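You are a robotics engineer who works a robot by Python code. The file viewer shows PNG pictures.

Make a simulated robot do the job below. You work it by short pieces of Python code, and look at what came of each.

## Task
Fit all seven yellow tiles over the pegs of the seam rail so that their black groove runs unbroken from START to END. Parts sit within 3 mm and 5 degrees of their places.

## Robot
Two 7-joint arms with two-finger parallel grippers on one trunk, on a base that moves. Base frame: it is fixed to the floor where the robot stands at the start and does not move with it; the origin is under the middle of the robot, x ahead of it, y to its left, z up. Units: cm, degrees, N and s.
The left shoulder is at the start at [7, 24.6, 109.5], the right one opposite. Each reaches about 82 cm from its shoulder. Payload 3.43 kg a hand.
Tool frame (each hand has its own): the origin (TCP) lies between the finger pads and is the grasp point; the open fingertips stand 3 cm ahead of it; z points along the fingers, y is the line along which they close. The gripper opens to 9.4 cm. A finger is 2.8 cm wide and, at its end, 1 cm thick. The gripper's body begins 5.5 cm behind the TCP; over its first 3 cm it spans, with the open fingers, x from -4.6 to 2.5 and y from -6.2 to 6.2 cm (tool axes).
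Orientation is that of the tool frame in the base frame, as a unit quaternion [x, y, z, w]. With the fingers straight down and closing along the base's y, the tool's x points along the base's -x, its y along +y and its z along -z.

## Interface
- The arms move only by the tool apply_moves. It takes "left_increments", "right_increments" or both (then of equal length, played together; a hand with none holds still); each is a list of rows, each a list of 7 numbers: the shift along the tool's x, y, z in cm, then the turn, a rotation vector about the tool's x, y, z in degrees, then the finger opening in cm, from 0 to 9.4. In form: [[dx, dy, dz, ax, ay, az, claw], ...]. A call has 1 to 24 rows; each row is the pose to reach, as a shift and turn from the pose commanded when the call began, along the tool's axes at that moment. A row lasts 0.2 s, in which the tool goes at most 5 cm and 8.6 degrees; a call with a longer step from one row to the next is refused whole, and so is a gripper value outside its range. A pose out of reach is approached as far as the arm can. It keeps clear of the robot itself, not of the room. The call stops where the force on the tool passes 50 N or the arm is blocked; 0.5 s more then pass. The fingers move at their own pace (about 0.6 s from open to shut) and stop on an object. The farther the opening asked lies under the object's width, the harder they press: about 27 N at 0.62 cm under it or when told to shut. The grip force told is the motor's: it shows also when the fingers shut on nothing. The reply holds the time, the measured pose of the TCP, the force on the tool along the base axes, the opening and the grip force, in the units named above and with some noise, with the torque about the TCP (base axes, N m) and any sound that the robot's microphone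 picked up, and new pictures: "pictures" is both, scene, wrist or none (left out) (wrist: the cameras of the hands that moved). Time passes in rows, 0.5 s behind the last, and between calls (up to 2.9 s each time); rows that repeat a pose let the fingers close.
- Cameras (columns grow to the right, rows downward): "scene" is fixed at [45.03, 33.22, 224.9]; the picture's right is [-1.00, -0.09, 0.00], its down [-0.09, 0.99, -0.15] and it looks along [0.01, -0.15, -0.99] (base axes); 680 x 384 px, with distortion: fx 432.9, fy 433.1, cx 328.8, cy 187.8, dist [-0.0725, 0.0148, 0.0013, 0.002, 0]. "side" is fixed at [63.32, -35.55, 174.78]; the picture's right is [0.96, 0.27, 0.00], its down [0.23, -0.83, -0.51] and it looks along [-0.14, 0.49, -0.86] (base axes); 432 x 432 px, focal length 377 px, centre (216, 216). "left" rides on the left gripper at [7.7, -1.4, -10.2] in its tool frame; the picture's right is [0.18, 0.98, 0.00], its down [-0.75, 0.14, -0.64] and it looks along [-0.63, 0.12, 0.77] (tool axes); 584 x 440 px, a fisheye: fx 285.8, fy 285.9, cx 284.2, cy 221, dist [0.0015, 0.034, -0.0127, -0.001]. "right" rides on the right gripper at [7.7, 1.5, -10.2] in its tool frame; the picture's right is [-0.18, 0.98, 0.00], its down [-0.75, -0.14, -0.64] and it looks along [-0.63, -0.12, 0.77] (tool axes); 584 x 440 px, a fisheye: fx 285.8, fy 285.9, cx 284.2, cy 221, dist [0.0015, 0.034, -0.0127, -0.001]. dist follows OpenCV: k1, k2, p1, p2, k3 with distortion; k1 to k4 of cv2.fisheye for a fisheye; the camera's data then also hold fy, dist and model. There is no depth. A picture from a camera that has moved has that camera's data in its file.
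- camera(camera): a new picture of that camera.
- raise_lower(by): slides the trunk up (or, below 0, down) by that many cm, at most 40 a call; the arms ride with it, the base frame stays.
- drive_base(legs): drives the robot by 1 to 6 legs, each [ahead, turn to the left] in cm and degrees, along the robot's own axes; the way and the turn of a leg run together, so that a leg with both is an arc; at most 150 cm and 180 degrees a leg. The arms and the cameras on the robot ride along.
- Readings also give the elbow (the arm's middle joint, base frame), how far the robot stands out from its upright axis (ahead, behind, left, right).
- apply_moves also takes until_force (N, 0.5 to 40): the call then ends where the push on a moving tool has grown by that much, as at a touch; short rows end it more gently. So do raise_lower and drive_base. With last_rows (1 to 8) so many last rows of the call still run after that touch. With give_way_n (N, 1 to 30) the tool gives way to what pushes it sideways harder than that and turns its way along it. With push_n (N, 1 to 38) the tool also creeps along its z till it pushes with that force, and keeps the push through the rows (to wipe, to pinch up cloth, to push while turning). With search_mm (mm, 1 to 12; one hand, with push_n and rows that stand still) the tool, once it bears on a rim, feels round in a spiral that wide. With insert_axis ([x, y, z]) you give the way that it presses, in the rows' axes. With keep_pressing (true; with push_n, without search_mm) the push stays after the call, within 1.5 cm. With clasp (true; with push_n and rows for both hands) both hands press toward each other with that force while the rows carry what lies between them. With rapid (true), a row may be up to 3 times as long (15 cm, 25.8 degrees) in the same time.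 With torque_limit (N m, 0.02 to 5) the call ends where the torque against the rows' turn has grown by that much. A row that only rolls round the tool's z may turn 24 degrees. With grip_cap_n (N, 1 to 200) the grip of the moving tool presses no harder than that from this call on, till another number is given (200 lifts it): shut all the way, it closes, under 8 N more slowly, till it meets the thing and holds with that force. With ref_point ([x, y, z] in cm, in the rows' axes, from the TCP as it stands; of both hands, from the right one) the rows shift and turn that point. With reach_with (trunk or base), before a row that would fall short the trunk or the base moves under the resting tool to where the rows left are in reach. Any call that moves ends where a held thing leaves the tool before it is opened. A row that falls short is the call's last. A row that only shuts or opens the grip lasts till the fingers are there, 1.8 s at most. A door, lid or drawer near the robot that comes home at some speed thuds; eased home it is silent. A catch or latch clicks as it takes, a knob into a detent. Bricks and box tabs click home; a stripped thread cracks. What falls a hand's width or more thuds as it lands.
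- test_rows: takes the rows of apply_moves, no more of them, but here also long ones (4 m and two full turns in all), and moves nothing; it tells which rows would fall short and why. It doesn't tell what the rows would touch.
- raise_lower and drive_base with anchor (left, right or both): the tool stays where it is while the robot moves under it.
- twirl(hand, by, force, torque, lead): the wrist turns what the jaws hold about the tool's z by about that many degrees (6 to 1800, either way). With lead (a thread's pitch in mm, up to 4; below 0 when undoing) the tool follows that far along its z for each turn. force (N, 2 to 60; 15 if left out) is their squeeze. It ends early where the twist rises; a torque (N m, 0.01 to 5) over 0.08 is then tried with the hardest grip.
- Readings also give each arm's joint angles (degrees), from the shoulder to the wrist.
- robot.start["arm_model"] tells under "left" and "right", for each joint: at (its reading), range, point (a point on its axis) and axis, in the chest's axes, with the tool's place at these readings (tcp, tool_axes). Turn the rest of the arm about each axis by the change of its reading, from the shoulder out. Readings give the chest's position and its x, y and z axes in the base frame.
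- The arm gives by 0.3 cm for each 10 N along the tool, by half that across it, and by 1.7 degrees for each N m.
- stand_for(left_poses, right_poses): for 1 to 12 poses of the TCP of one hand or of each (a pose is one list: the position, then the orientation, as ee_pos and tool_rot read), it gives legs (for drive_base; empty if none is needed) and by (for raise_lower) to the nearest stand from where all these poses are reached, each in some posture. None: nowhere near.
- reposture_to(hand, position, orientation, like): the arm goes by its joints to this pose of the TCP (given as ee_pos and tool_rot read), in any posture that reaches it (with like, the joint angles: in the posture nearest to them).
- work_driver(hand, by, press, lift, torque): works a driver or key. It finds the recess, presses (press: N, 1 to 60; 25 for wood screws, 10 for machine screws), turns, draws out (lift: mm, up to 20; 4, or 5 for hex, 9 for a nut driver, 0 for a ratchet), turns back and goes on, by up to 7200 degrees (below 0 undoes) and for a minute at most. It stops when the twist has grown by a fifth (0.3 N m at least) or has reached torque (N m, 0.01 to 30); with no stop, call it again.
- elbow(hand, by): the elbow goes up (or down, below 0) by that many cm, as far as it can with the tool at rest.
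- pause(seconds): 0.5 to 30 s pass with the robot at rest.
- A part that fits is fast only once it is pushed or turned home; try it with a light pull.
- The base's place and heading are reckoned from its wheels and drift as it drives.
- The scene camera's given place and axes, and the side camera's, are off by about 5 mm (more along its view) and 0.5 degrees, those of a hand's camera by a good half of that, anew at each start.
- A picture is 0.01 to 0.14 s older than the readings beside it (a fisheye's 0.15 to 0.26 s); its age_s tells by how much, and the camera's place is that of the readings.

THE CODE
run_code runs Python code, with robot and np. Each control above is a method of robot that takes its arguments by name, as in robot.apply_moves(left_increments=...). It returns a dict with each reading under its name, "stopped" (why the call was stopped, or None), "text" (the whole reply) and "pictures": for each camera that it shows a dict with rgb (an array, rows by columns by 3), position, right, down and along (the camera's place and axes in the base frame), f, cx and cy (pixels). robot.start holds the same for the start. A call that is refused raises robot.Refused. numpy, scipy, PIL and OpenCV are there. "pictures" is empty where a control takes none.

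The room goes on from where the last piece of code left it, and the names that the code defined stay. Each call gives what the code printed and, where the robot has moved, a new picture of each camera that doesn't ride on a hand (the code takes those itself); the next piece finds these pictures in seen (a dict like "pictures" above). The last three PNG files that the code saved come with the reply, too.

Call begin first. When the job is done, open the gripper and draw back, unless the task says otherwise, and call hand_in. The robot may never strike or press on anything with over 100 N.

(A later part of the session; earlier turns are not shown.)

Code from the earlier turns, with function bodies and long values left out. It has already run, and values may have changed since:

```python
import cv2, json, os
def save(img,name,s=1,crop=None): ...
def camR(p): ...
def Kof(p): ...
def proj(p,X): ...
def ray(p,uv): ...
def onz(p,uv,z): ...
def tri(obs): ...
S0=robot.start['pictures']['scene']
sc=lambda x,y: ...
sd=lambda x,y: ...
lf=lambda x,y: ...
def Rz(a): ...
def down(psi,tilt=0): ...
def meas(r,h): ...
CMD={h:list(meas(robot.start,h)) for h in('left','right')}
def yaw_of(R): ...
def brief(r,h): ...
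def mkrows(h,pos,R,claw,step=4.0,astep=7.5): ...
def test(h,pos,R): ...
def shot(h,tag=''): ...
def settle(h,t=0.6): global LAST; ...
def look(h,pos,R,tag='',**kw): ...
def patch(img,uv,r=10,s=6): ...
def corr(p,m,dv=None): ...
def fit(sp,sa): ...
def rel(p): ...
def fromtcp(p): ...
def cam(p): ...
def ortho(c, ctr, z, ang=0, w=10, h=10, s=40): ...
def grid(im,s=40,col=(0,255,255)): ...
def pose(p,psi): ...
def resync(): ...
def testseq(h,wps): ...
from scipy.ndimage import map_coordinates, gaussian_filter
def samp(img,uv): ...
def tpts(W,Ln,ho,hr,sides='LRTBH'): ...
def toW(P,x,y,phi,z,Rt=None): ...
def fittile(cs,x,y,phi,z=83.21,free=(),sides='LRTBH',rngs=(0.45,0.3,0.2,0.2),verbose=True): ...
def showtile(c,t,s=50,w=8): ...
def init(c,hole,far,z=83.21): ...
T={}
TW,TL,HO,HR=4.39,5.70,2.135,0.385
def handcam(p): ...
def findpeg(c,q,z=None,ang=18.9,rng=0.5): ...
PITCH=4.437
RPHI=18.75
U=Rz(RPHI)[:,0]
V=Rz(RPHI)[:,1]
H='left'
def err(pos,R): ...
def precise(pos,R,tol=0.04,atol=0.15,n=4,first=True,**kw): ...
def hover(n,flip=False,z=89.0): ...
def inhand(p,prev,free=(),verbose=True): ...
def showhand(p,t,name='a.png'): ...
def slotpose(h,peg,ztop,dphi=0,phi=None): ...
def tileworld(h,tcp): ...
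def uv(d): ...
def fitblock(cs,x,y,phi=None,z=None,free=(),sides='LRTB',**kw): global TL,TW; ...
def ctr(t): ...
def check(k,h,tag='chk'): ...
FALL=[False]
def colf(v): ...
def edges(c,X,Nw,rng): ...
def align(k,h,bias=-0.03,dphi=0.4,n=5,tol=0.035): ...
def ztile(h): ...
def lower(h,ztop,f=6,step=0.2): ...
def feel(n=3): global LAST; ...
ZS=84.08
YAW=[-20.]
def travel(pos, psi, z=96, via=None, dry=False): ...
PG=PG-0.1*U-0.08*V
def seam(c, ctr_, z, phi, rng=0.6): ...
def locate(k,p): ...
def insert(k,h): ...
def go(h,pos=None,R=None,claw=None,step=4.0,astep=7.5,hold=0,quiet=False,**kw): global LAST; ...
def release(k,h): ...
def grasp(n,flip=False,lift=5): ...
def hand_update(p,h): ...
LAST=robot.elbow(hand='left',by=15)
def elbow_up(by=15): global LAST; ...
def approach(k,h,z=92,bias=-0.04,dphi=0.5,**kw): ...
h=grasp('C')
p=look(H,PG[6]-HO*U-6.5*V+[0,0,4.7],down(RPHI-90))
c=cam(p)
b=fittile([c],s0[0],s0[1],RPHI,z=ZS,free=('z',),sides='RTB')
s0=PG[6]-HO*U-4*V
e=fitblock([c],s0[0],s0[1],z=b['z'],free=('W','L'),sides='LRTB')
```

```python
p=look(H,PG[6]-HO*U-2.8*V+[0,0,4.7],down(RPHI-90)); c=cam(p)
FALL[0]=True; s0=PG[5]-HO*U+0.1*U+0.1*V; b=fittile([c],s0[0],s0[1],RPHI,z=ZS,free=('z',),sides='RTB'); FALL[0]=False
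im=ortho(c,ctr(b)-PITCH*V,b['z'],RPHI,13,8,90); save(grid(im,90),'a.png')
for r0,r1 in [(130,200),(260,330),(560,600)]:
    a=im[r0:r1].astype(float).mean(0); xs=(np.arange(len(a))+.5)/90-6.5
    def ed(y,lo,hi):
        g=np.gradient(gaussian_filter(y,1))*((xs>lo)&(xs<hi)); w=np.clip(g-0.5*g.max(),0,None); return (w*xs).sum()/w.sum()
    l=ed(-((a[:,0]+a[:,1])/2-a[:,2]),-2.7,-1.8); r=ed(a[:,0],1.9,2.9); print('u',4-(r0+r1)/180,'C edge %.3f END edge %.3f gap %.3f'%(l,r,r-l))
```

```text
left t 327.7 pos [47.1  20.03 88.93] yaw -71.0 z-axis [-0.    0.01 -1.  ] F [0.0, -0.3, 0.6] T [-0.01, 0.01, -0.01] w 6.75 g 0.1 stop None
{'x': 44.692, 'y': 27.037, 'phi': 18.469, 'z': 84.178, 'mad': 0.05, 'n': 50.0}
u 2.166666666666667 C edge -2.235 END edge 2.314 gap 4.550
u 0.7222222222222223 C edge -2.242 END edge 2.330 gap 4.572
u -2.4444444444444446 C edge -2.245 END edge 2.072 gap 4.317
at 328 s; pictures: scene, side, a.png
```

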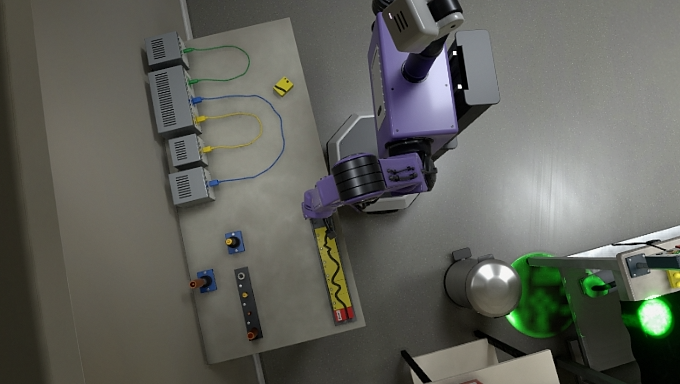

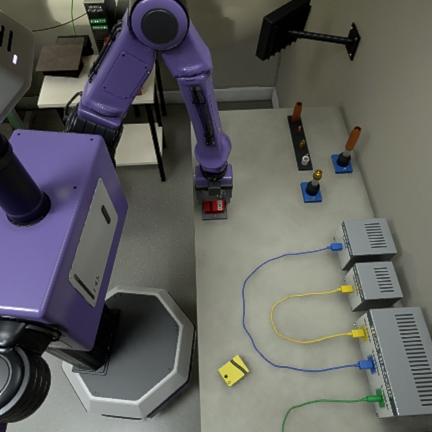

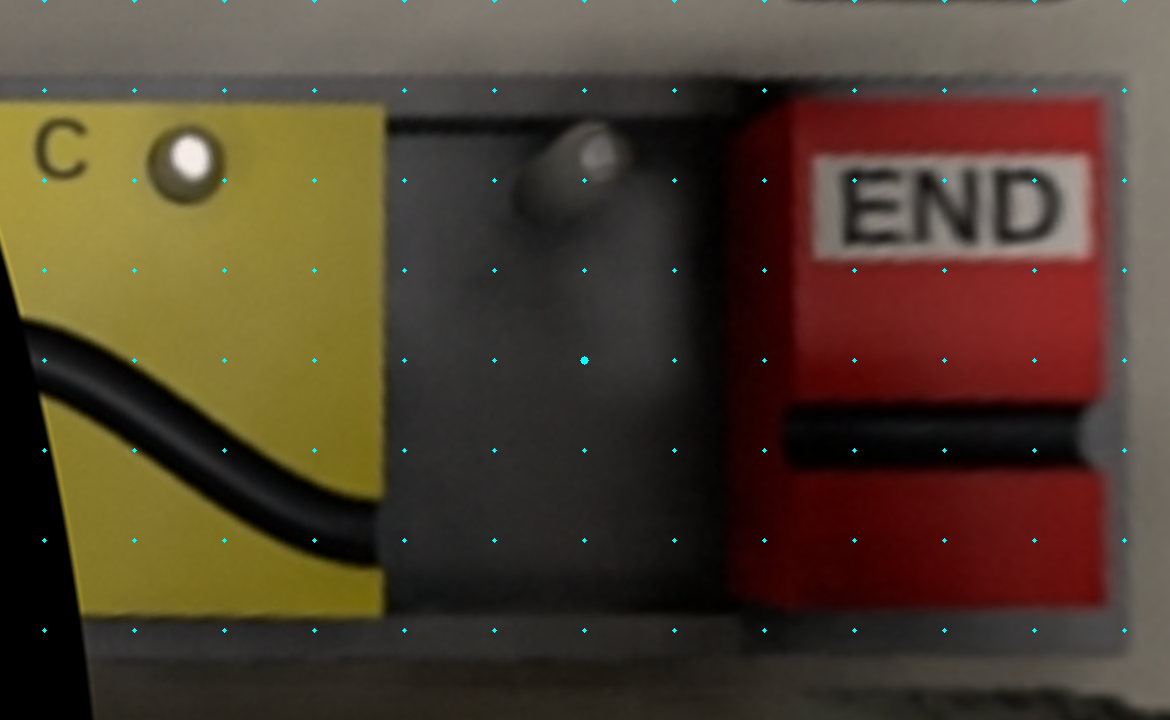

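```python
t=T['D']
if travel((t['x'],t['y']),t['phi']-90,z=92,via=(62,0)): hover('D')
```

```text
every row is in reach
[114.6, -17.6, 56.7, 78.4, -34.6, -69.7, -131.1] [50.25, 4.8, 126.4]
{'x': 63.504, 'y': -21.672, 'phi': -128.599, 'mad': 0.235, 'n': 94.0}
{'x': 63.534, 'y': -21.692, 'phi': -128.713, 'z': 83.27, 'mad': 0.219, 'n': 94.0}
[109.5, -18.0, 56.5, 76.9, -39.6, -69.2, -129.5] [51.04, 4.91, 123.79]
at 335 s; pictures: scene, side, a.png
```

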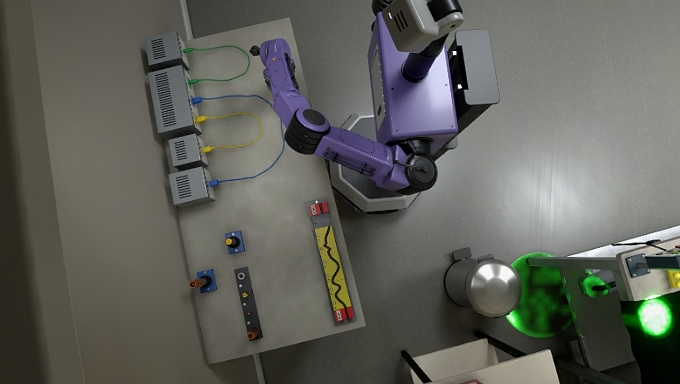

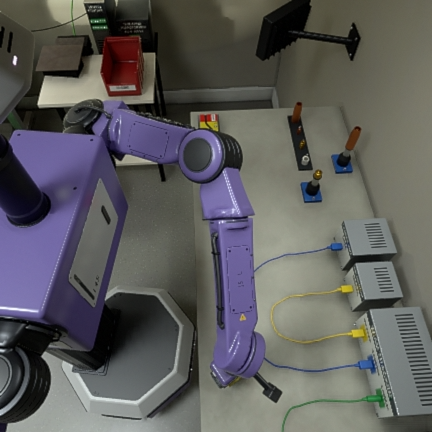

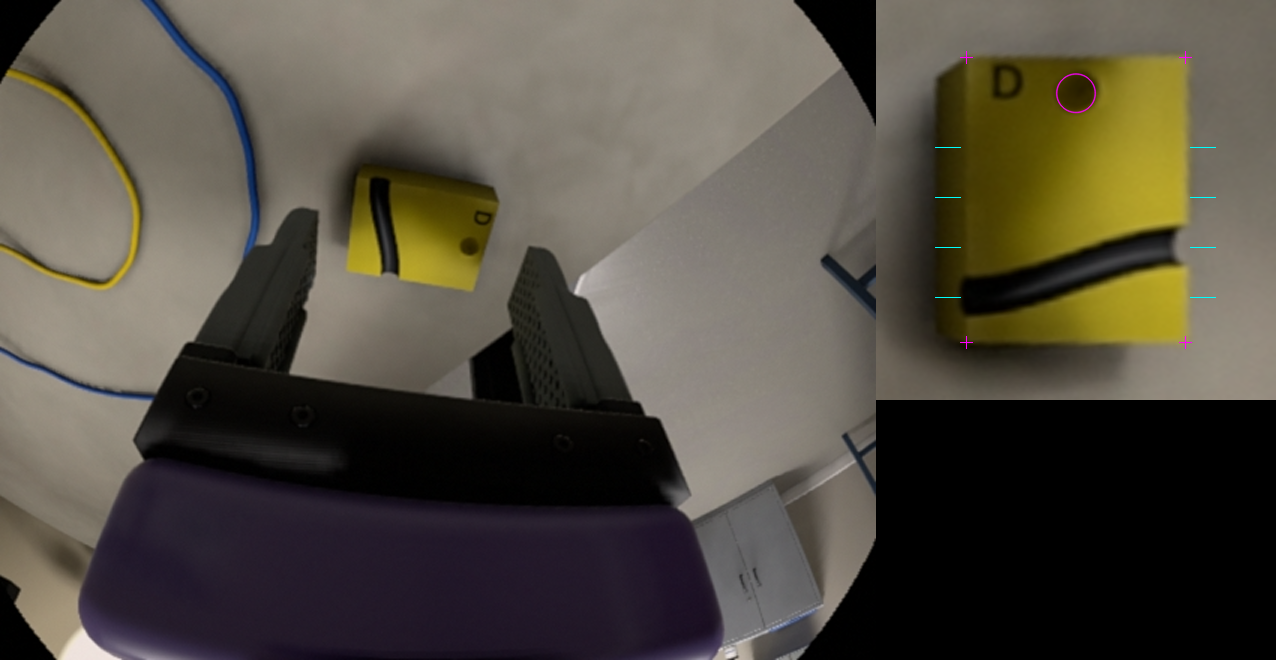

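```python
h=grasp('D')
if h and 5.3<LAST['left_width']<5.8: approach(6,h,z=91,bias=-0.06,dphi=0.2,via=(60,2))
```

```text
precise n 1 err [-0.08  0.09  0.17] [-0.26 -0.39  0.33] F [0.0, -0.3, 0.4]
left t 340.7 pos [ 63.63 -21.75  85.31] yaw 141.0 z-axis [-0.01  0.01 -1.  ] F [0.0, 0.3, 0.4] T [-0.03, -0.02, -0.02] w 5.57 g 26.2 stop None
{'x': -0.005, 'y': 0.035, 'phi': 90.053, 'mad': 0.382, 'n': 84.0}
z in hand -2.054694443325104
left t 343.1 pos [ 63.57 -21.7   90.43] yaw 141.0 z-axis [-0.  0. -1.] F [-1.0, 0.8, -0.6] T [0.0, 0.0, 0.01] w 5.57 g 26.9 stop None
hand [ 0.02  2.17 -2.07] 90.20730214095187 zfit -2.0702043050880743
{'x': 0.005, 'y': 0.035, 'phi': 90.141, 'z': -2.021, 'rx': 0.806, 'ry': -0.225, 'mad': 0.11, 'n': 65.0}
every row is in reach
[158.4, 16.6, -6.9, 143.6, -42.6, -20.6, -43.1] [35.0, 21.75, 141.09]
hand [ 0.07  2.19 -2.15] 89.73116545816066 -2.148130411991334
{'x': 44.727, 'y': 26.983, 'phi': 18.341, 'z': 84.111, 'mad': 0.057, 'n': 48.0}
offset view: peg from tile [0.09 0.25 0.04]
t 351.3 hole-peg (u,v,z) [-0.12  0.07  2.51] dphi 0.52 (to ref 0.87) peg-nom [0.25 0.28] mad 0.07 n 51 tilt [0.21 0.29] F [ 0.4 -0.1  0. ]
t 352.3 hole-peg (u,v,z) [-0.03 -0.05  2.42] dphi 0.04 (to ref 0.48) peg-nom [0.24 0.27] mad 0.07 n 50 tilt [0.09 0.07] F [ 0.2  0.5 -0.1]
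[154.9, 19.3, -13.5, 141.4, -47.2, -16.5, -47.4] [35.75, 23.61, 139.89]
at 352 s; pictures: scene, side, c.png, b.png, a.png
```

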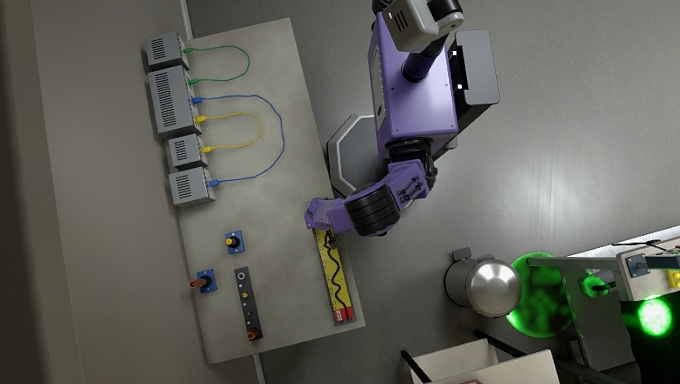

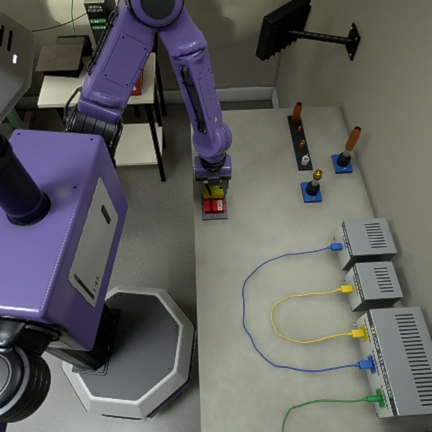

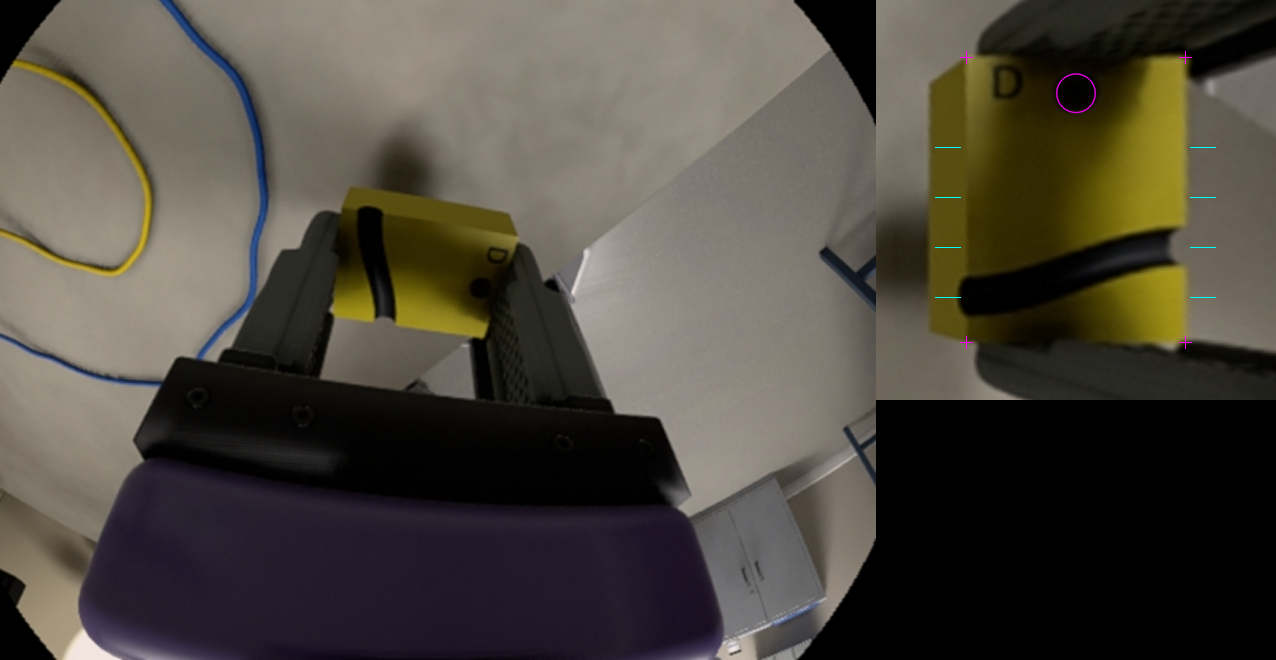

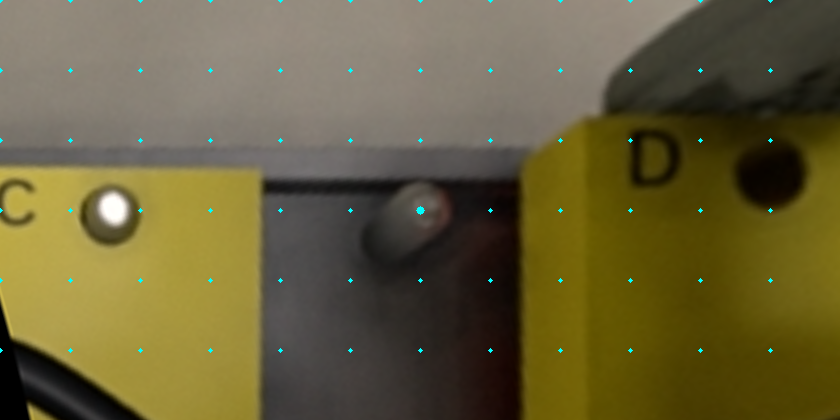

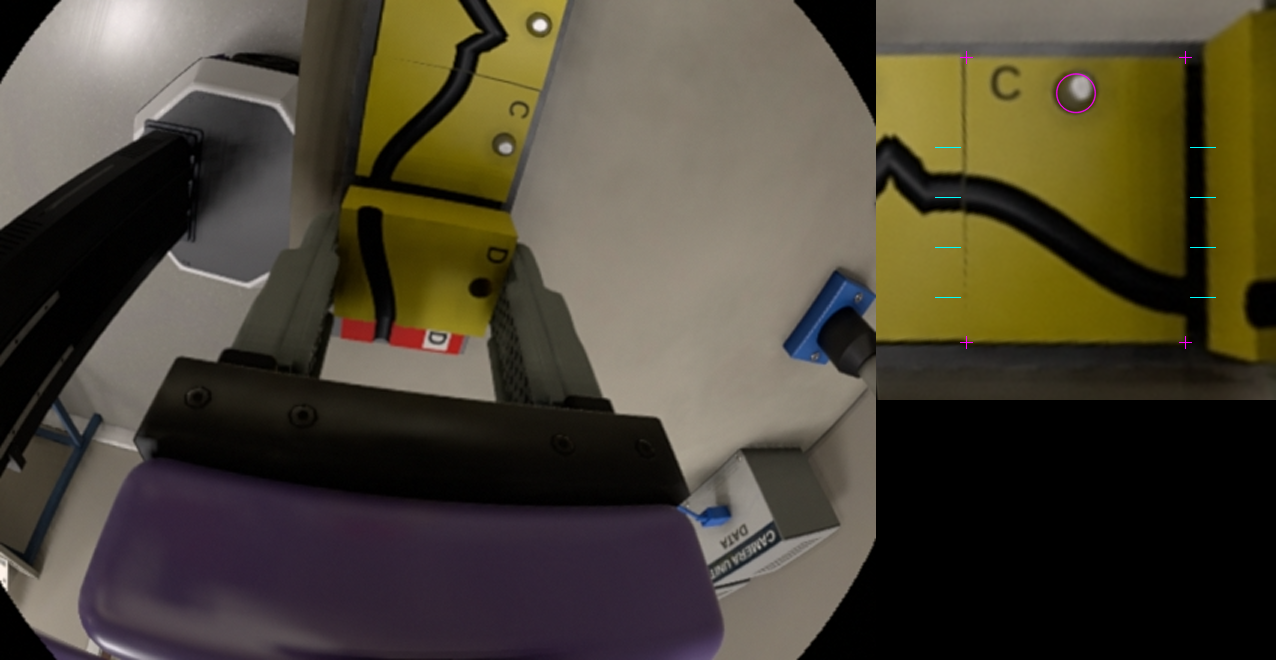

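```python
insert(6,h)
```

```text
ztop 85.80 F [-1.4 -1.5  0.6] T [-0.09, -0.02, -0.05] None
ztop 84.67 F [-0.8 -2.6  0.8] T [-0.1, -0.06, -0.03] None
!! stopped: stopped in row 9 (left hand): the force on the tool changed by as much as was asked; the commanded pose now li
ztop 84.08 F [ 0.3 -2.9  1.7] T [-0.06, 0.04, -0.07] stopped in row 9 (left hand): the force on the tool changed by as much as was asked; the commanded pose now lies on the row's line, as far along as the tool got
ztop 84.08 F [-0.57 -2.58  0.23] T [-0.08  0.06 -0.04] 
{'x': 0.022, 'y': 0.036, 'phi': 90.112, 'z': -2.068, 'mad': 0.298, 'n': 91.0}
at 359 s; pictures: scene, side, a.png
```

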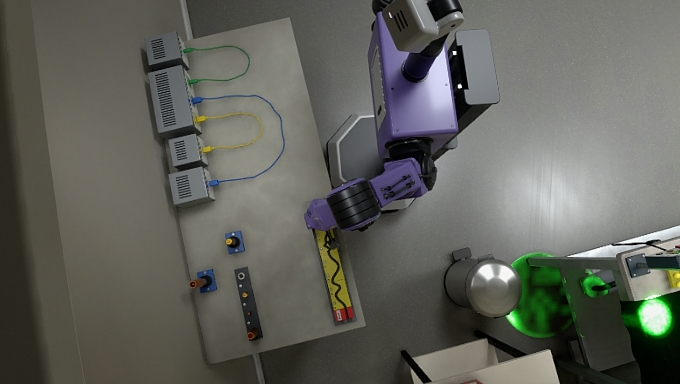

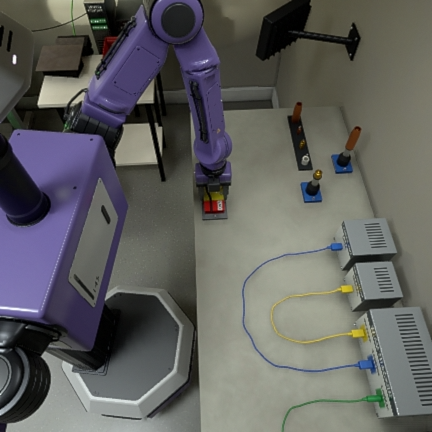

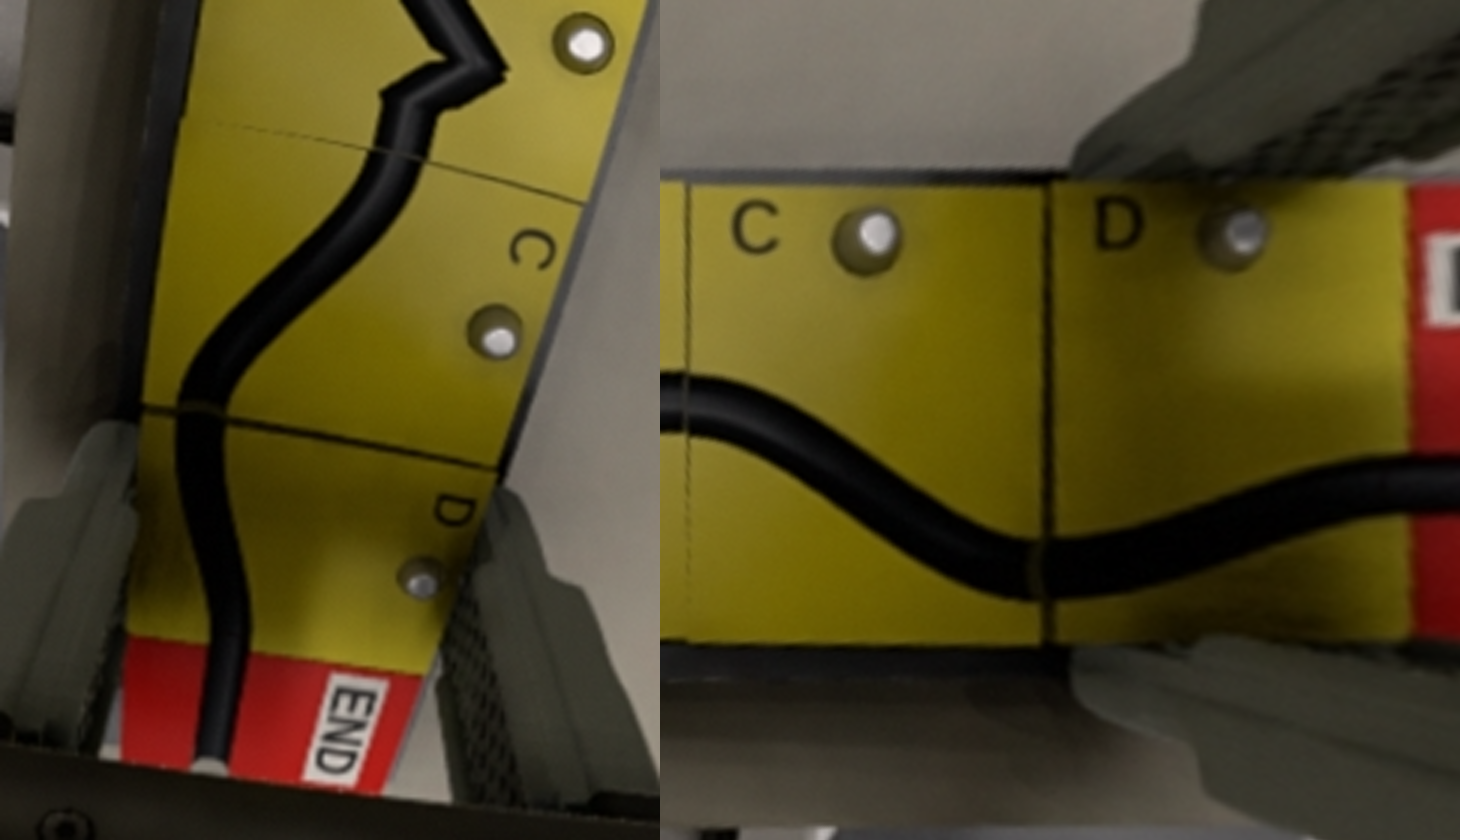

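```python
release(6,h)
if travel((49,36),18.75,z=95):
    p1=look(H,PG[3]+2*U+[0,0,11],down(18.75),claw=9.4); c1=cam(p1)
    p2=look(H,PG[3]+1*U+8*V+[0,0,7],down(18.75)); c2=cam(p2)
    p3=look(H,PG[3]+3*U-8*V+[0,0,7],down(18.75)); c3=cam(p3)
    top=ortho(c1,PG[3]-HO*U,ZS,RPHI,41,8,34)
    a=ortho(c2,PG[3]-HO*U+9.5*V,ZS,RPHI,21,7.5,66.4)[:,:top.shape[1]]; b_=ortho(c3,PG[3]-HO*U-9.5*V,ZS,RPHI,21,7.5,66.4)[:,:top.shape[1]]
    save(np.vstack([top,a,b_]),'a.png')
    t_=testseq(H,[(PG[3]+9*U+[0,0,9],down(-71)),(PG[3]+7*U+[0,0,4.5],down(-161.25))]); print(t_)
    if t_.startswith('every'):
        go(H,PG[3]+9*U+[0,0,9],down(-71),quiet=True); p4=look(H,PG[3]+7*U+[0,0,4.5],down(-161.25)); YAW[0]=-161.25; save(p4['rgb'],'c.png',2)
```

```text
{'x': 0.012, 'y': 0.108, 'phi': 89.601, 'z': -2.09, 'mad': 0.347, 'n': 92.0}
every row is in reach
[156.4, 12.2, -32.2, 122.5, 14.7, -36.5, -21.1] [35.64, 21.1, 141.31]
left t 368.3 pos [45.8  36.49 95.41] yaw 18.6 z-axis [-0.  0. -1.] F [0.7, -0.1, 0.2] T [0.01, -0.02, 0.01] w 9.36 g 0.2 stop None
left t 370.1 pos [42.23 43.88 91.54] yaw 18.6 z-axis [-0.  0. -1.] F [-0.7, -0.8, -0.6] T [0.04, -0.01, 0.02] w 9.36 g 0.0 stop None
left t 372.4 pos [49.36 29.23 91.46] yaw 18.6 z-axis [-0.  0. -1.] F [0.2, -0.3, -0.3] T [-0.03, 0.0, -0.01] w 9.36 g 0.1 stop None
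every row is in reach
left t 379.3 pos [50.57 38.17 88.97] yaw -161.2 z-axis [-0.  0. -1.] F [0.8, 1.2, 0.7] T [0.0, 0.02, -0.01] w 9.36 g 0.0 stop None
at 379 s; pictures: scene, side, b.png, a.png, c.png
```

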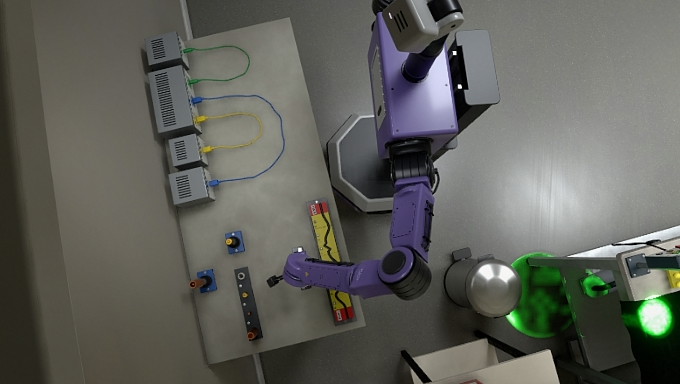

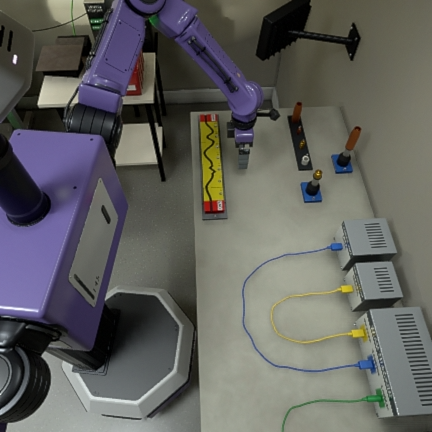

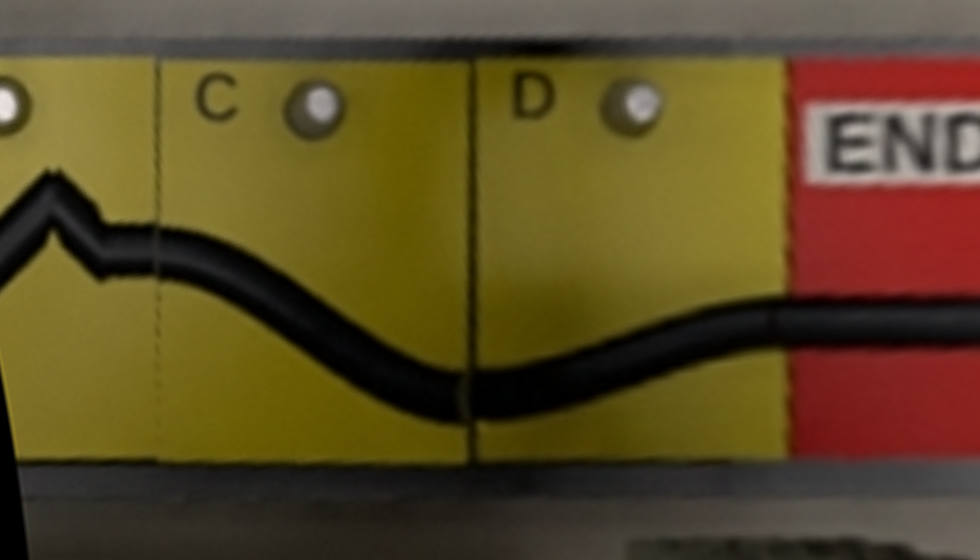

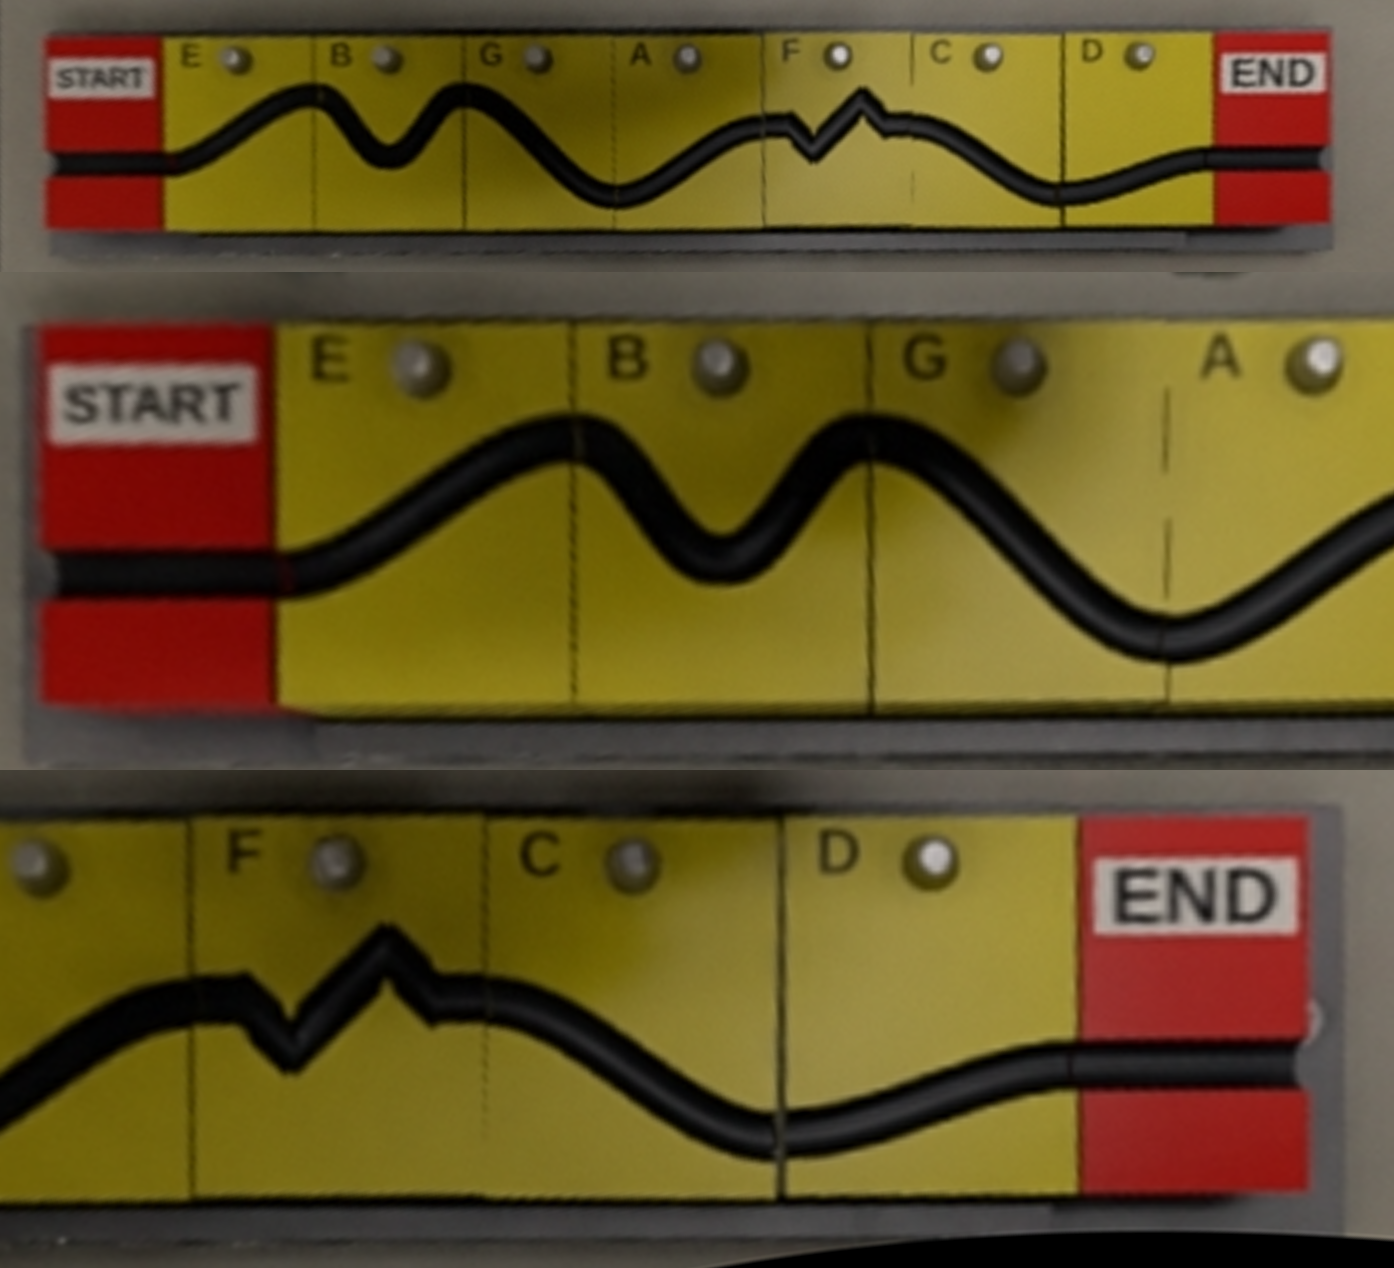

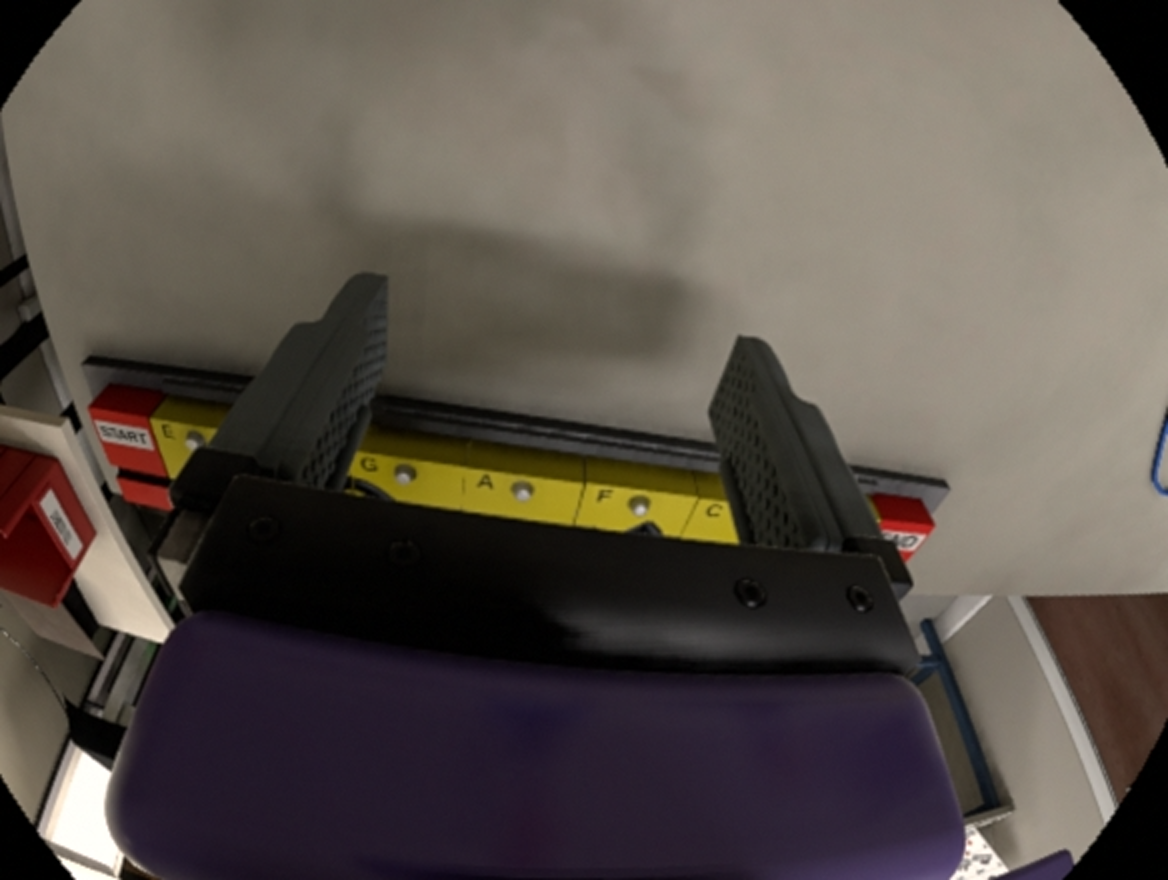

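```python
go(H,CMD[H][0]+[0,0,9],quiet=True)
p5=look(H,PG[3]+3*U+[0,0,13],down(-161.25)); c5=cam(p5)
save(np.vstack([ortho(c5,PG[3]-HO*U,ZS,RPHI,41,10,34),ortho(cam(p4),PG[3],ZS,RPHI,41,6,34)]),'a.png')
t_=testseq(H,[([56,24,104],down(-110)),([60,6,110],down(-70))]); print(t_)
if t_.startswith('every'): go(H,[56,24,104],down(-110),quiet=True); go(H,[60,6,110],down(-70))
settle(H,3)
s1=robot.camera(camera='scene')['pictures']['scene']['rgb']
save(np.hstack([cv2.resize(i[10:380,140:380],None,fx=2.8,fy=2.8,interpolation=cv2.INTER_CUBIC) for i in (S0['rgb'],s1)]),'b.png')
print(LAST['left_width'],LAST['right_width'],LAST['left_ee_pos'],LAST['right_ee_pos'])
```

```text
!! t: 381.3
left_ee_pos: [48.95, 37.55, 97.73]
left_tool_rot: [0.987, 0.164, 0.0, -0.001]
left_contact_force: [-0.5, 0.4, -0.1]
left_wrist_torque: [0.0, -0.01, 0.01]
left_width: 9.36
left_finger_force: 0.1
left_joint angles: [169.6, 27.3, -29.8, 120.4, -16.4, -45.8, -173.0]
left_elbow: [28.17, 27.02, 140.8]
left hand out of reach, approached as far as the arm can: row 1 (row 1: joint 1, 7 at its end (1 is at the shoulder); short by 0.5 cm and 0.0 degrees)
right_ee_pos: [55.92, -61.91, 110.1]
right_tool_rot: [0.574, 0.819, -0.002, 0.001]
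right_contact_force: [-0.4, -0.5, 0.1]
right_wrist_torque: [-0.04, 0.0, -0.01]
right_width: 9.39
right_finger_force: 0.0
right_joint angles: [89.7, 122.0, 112.3, 120.9, 48.0, 139.7, -152.4]
right_elbow: [24.43, -65.03, 117.68]
left joints allow a turn about the tool's z of: [0.0, -360.0]
trunk travel left (down, up): [-74.6, 9.4]
robot x, y, heading: [20.95, -14.38, 10.4]
stands out: [46.6, 27.2, 52.4, 58.9]
chest position: [21.17, -14.22, 116.65]
chest axes: [[0.9839, 0.1788, -0.0003], [-0.1788, 0.9839, 0.0], [0.0002, 0.0, 1.0]]
left t 381.9 pos [48.94 37.55 97.74] yaw -161.1 z-axis [-0.  0. -1.] F [0.7, -1.0, 0.1] T [0.01, 0.01, 0.02] w 9.36 g 0.0 stop None
left hand would fall short: row 2 (row 2: the arm would meet the robot's body; short by 12.8 cm and 27.0 degrees; another posture of the arm reaches the last pose; with reach_with the robot looks for a place from which the rows are in reach)
9.36 9.39 [48.94, 37.54, 97.75] [55.9, -61.92, 110.11]
at 385 s; pictures: scene, side, a.png, b.png
```

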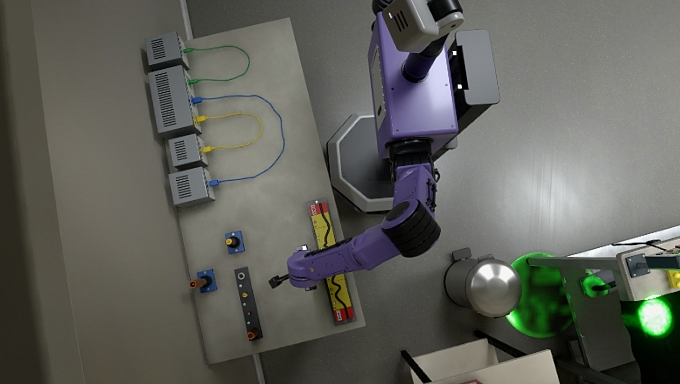

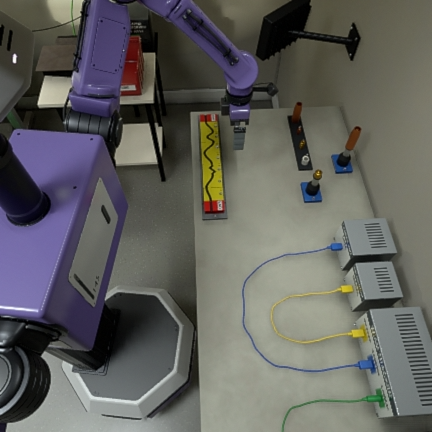

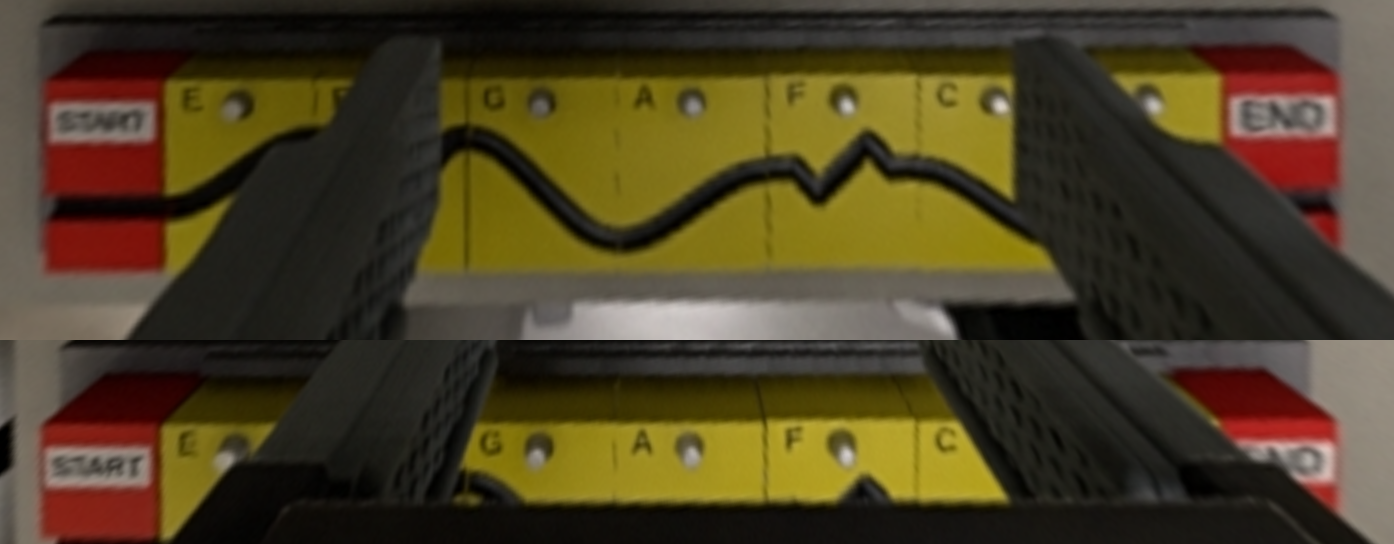

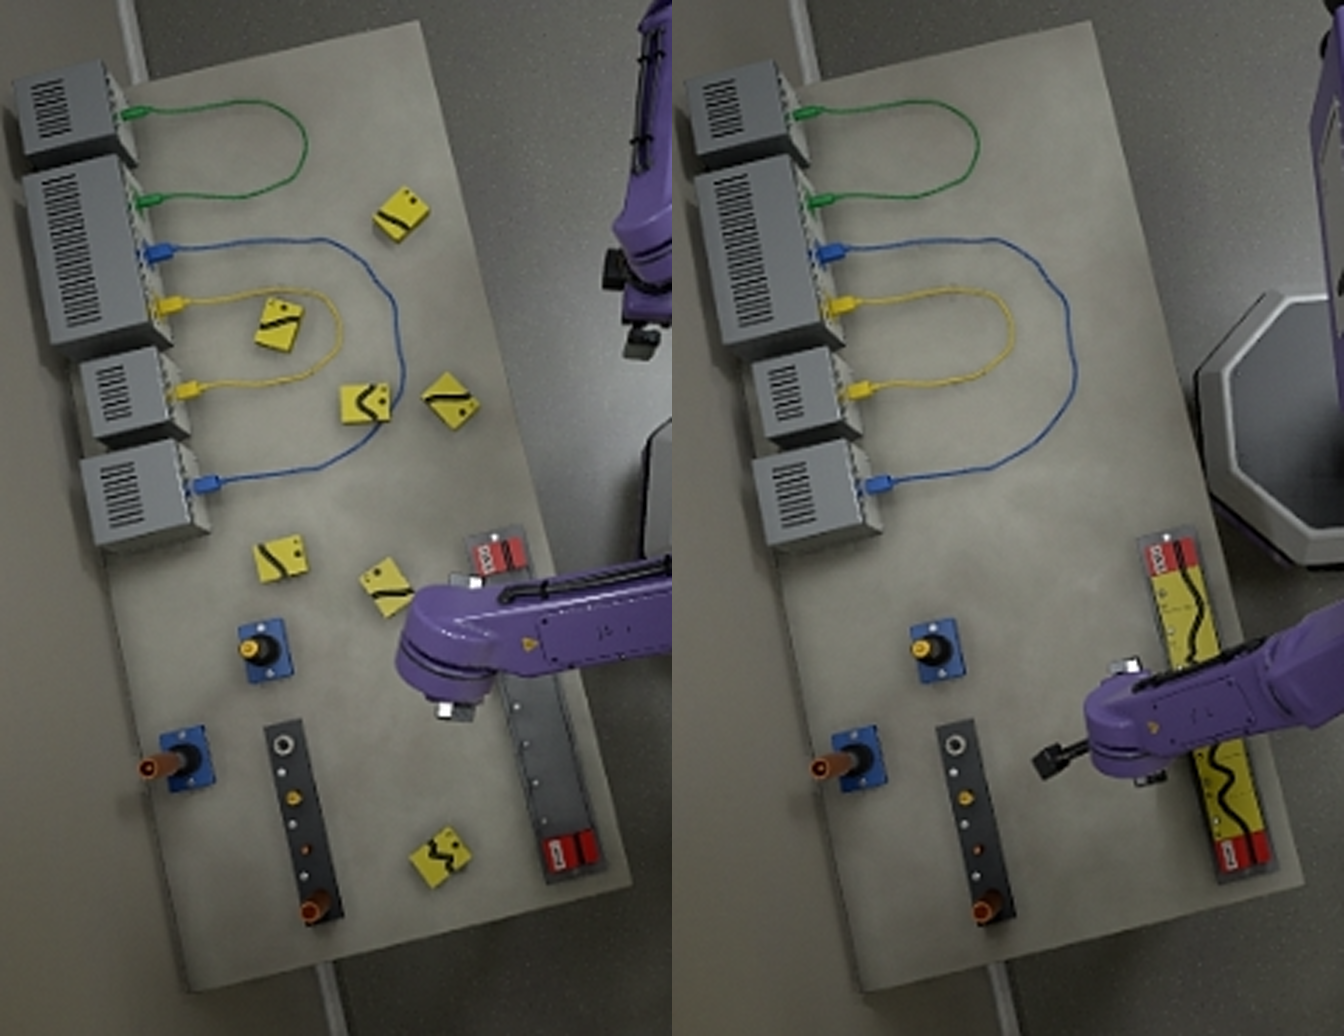

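```python
for w in [[([58,28,98],down(-100)),([66,6,104],down(-60))],[([58,28,98],down(-100)),([66,8,99],down(-60))]]:
    t_=testseq(H,w); print(t_)
    if t_.startswith('every'):
        for q,R in w: go(H,q,R)
        break
settle(H,2); print(LAST['left_width'],LAST['right_width'],LAST['left_ee_pos'])
save(robot.camera(camera='side')['pictures']['side']['rgb'],'a.png',5,(180,100,280,230))
```

```text
every row is in reach
left t 387.3 pos [58.1  28.11 97.94] yaw -99.8 z-axis [-0.  0. -1.] F [0.3, -0.4, 0.7] T [0.03, 0.04, -0.02] w 9.36 g 0.1 stop None
left t 389.3 pos [ 66.26   6.04 103.85] yaw -59.7 z-axis [-0.  0. -1.] F [-0.1, 0.5, 0.1] T [-0.03, 0.01, 0.0] w 9.36 g 0.1 stop None
9.36 9.39 [66.28, 6.04, 103.84]
at 391 s; pictures: scene, side, a.png
```

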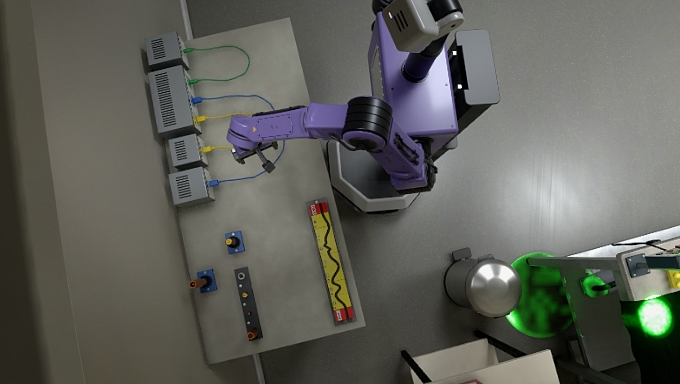

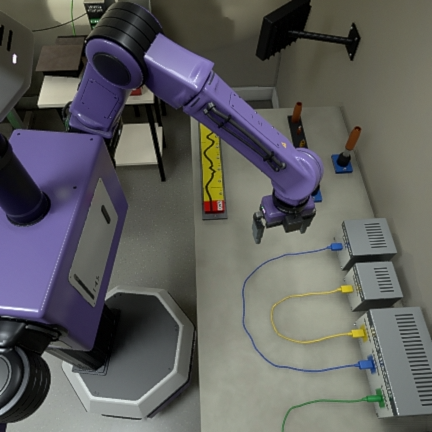

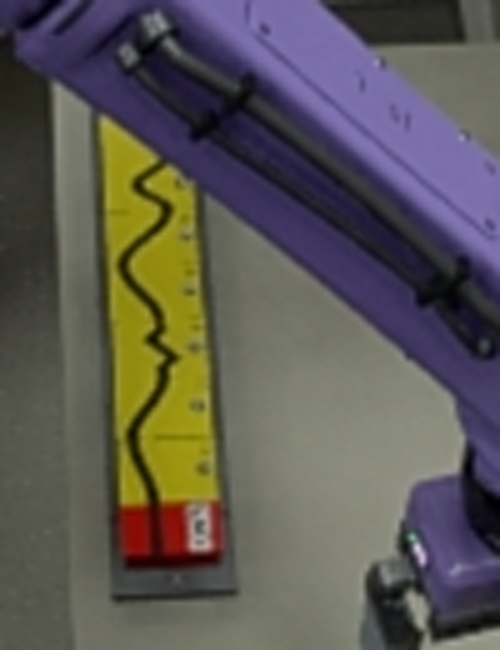

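Request:
hand_in()

```text
Handed in.
```

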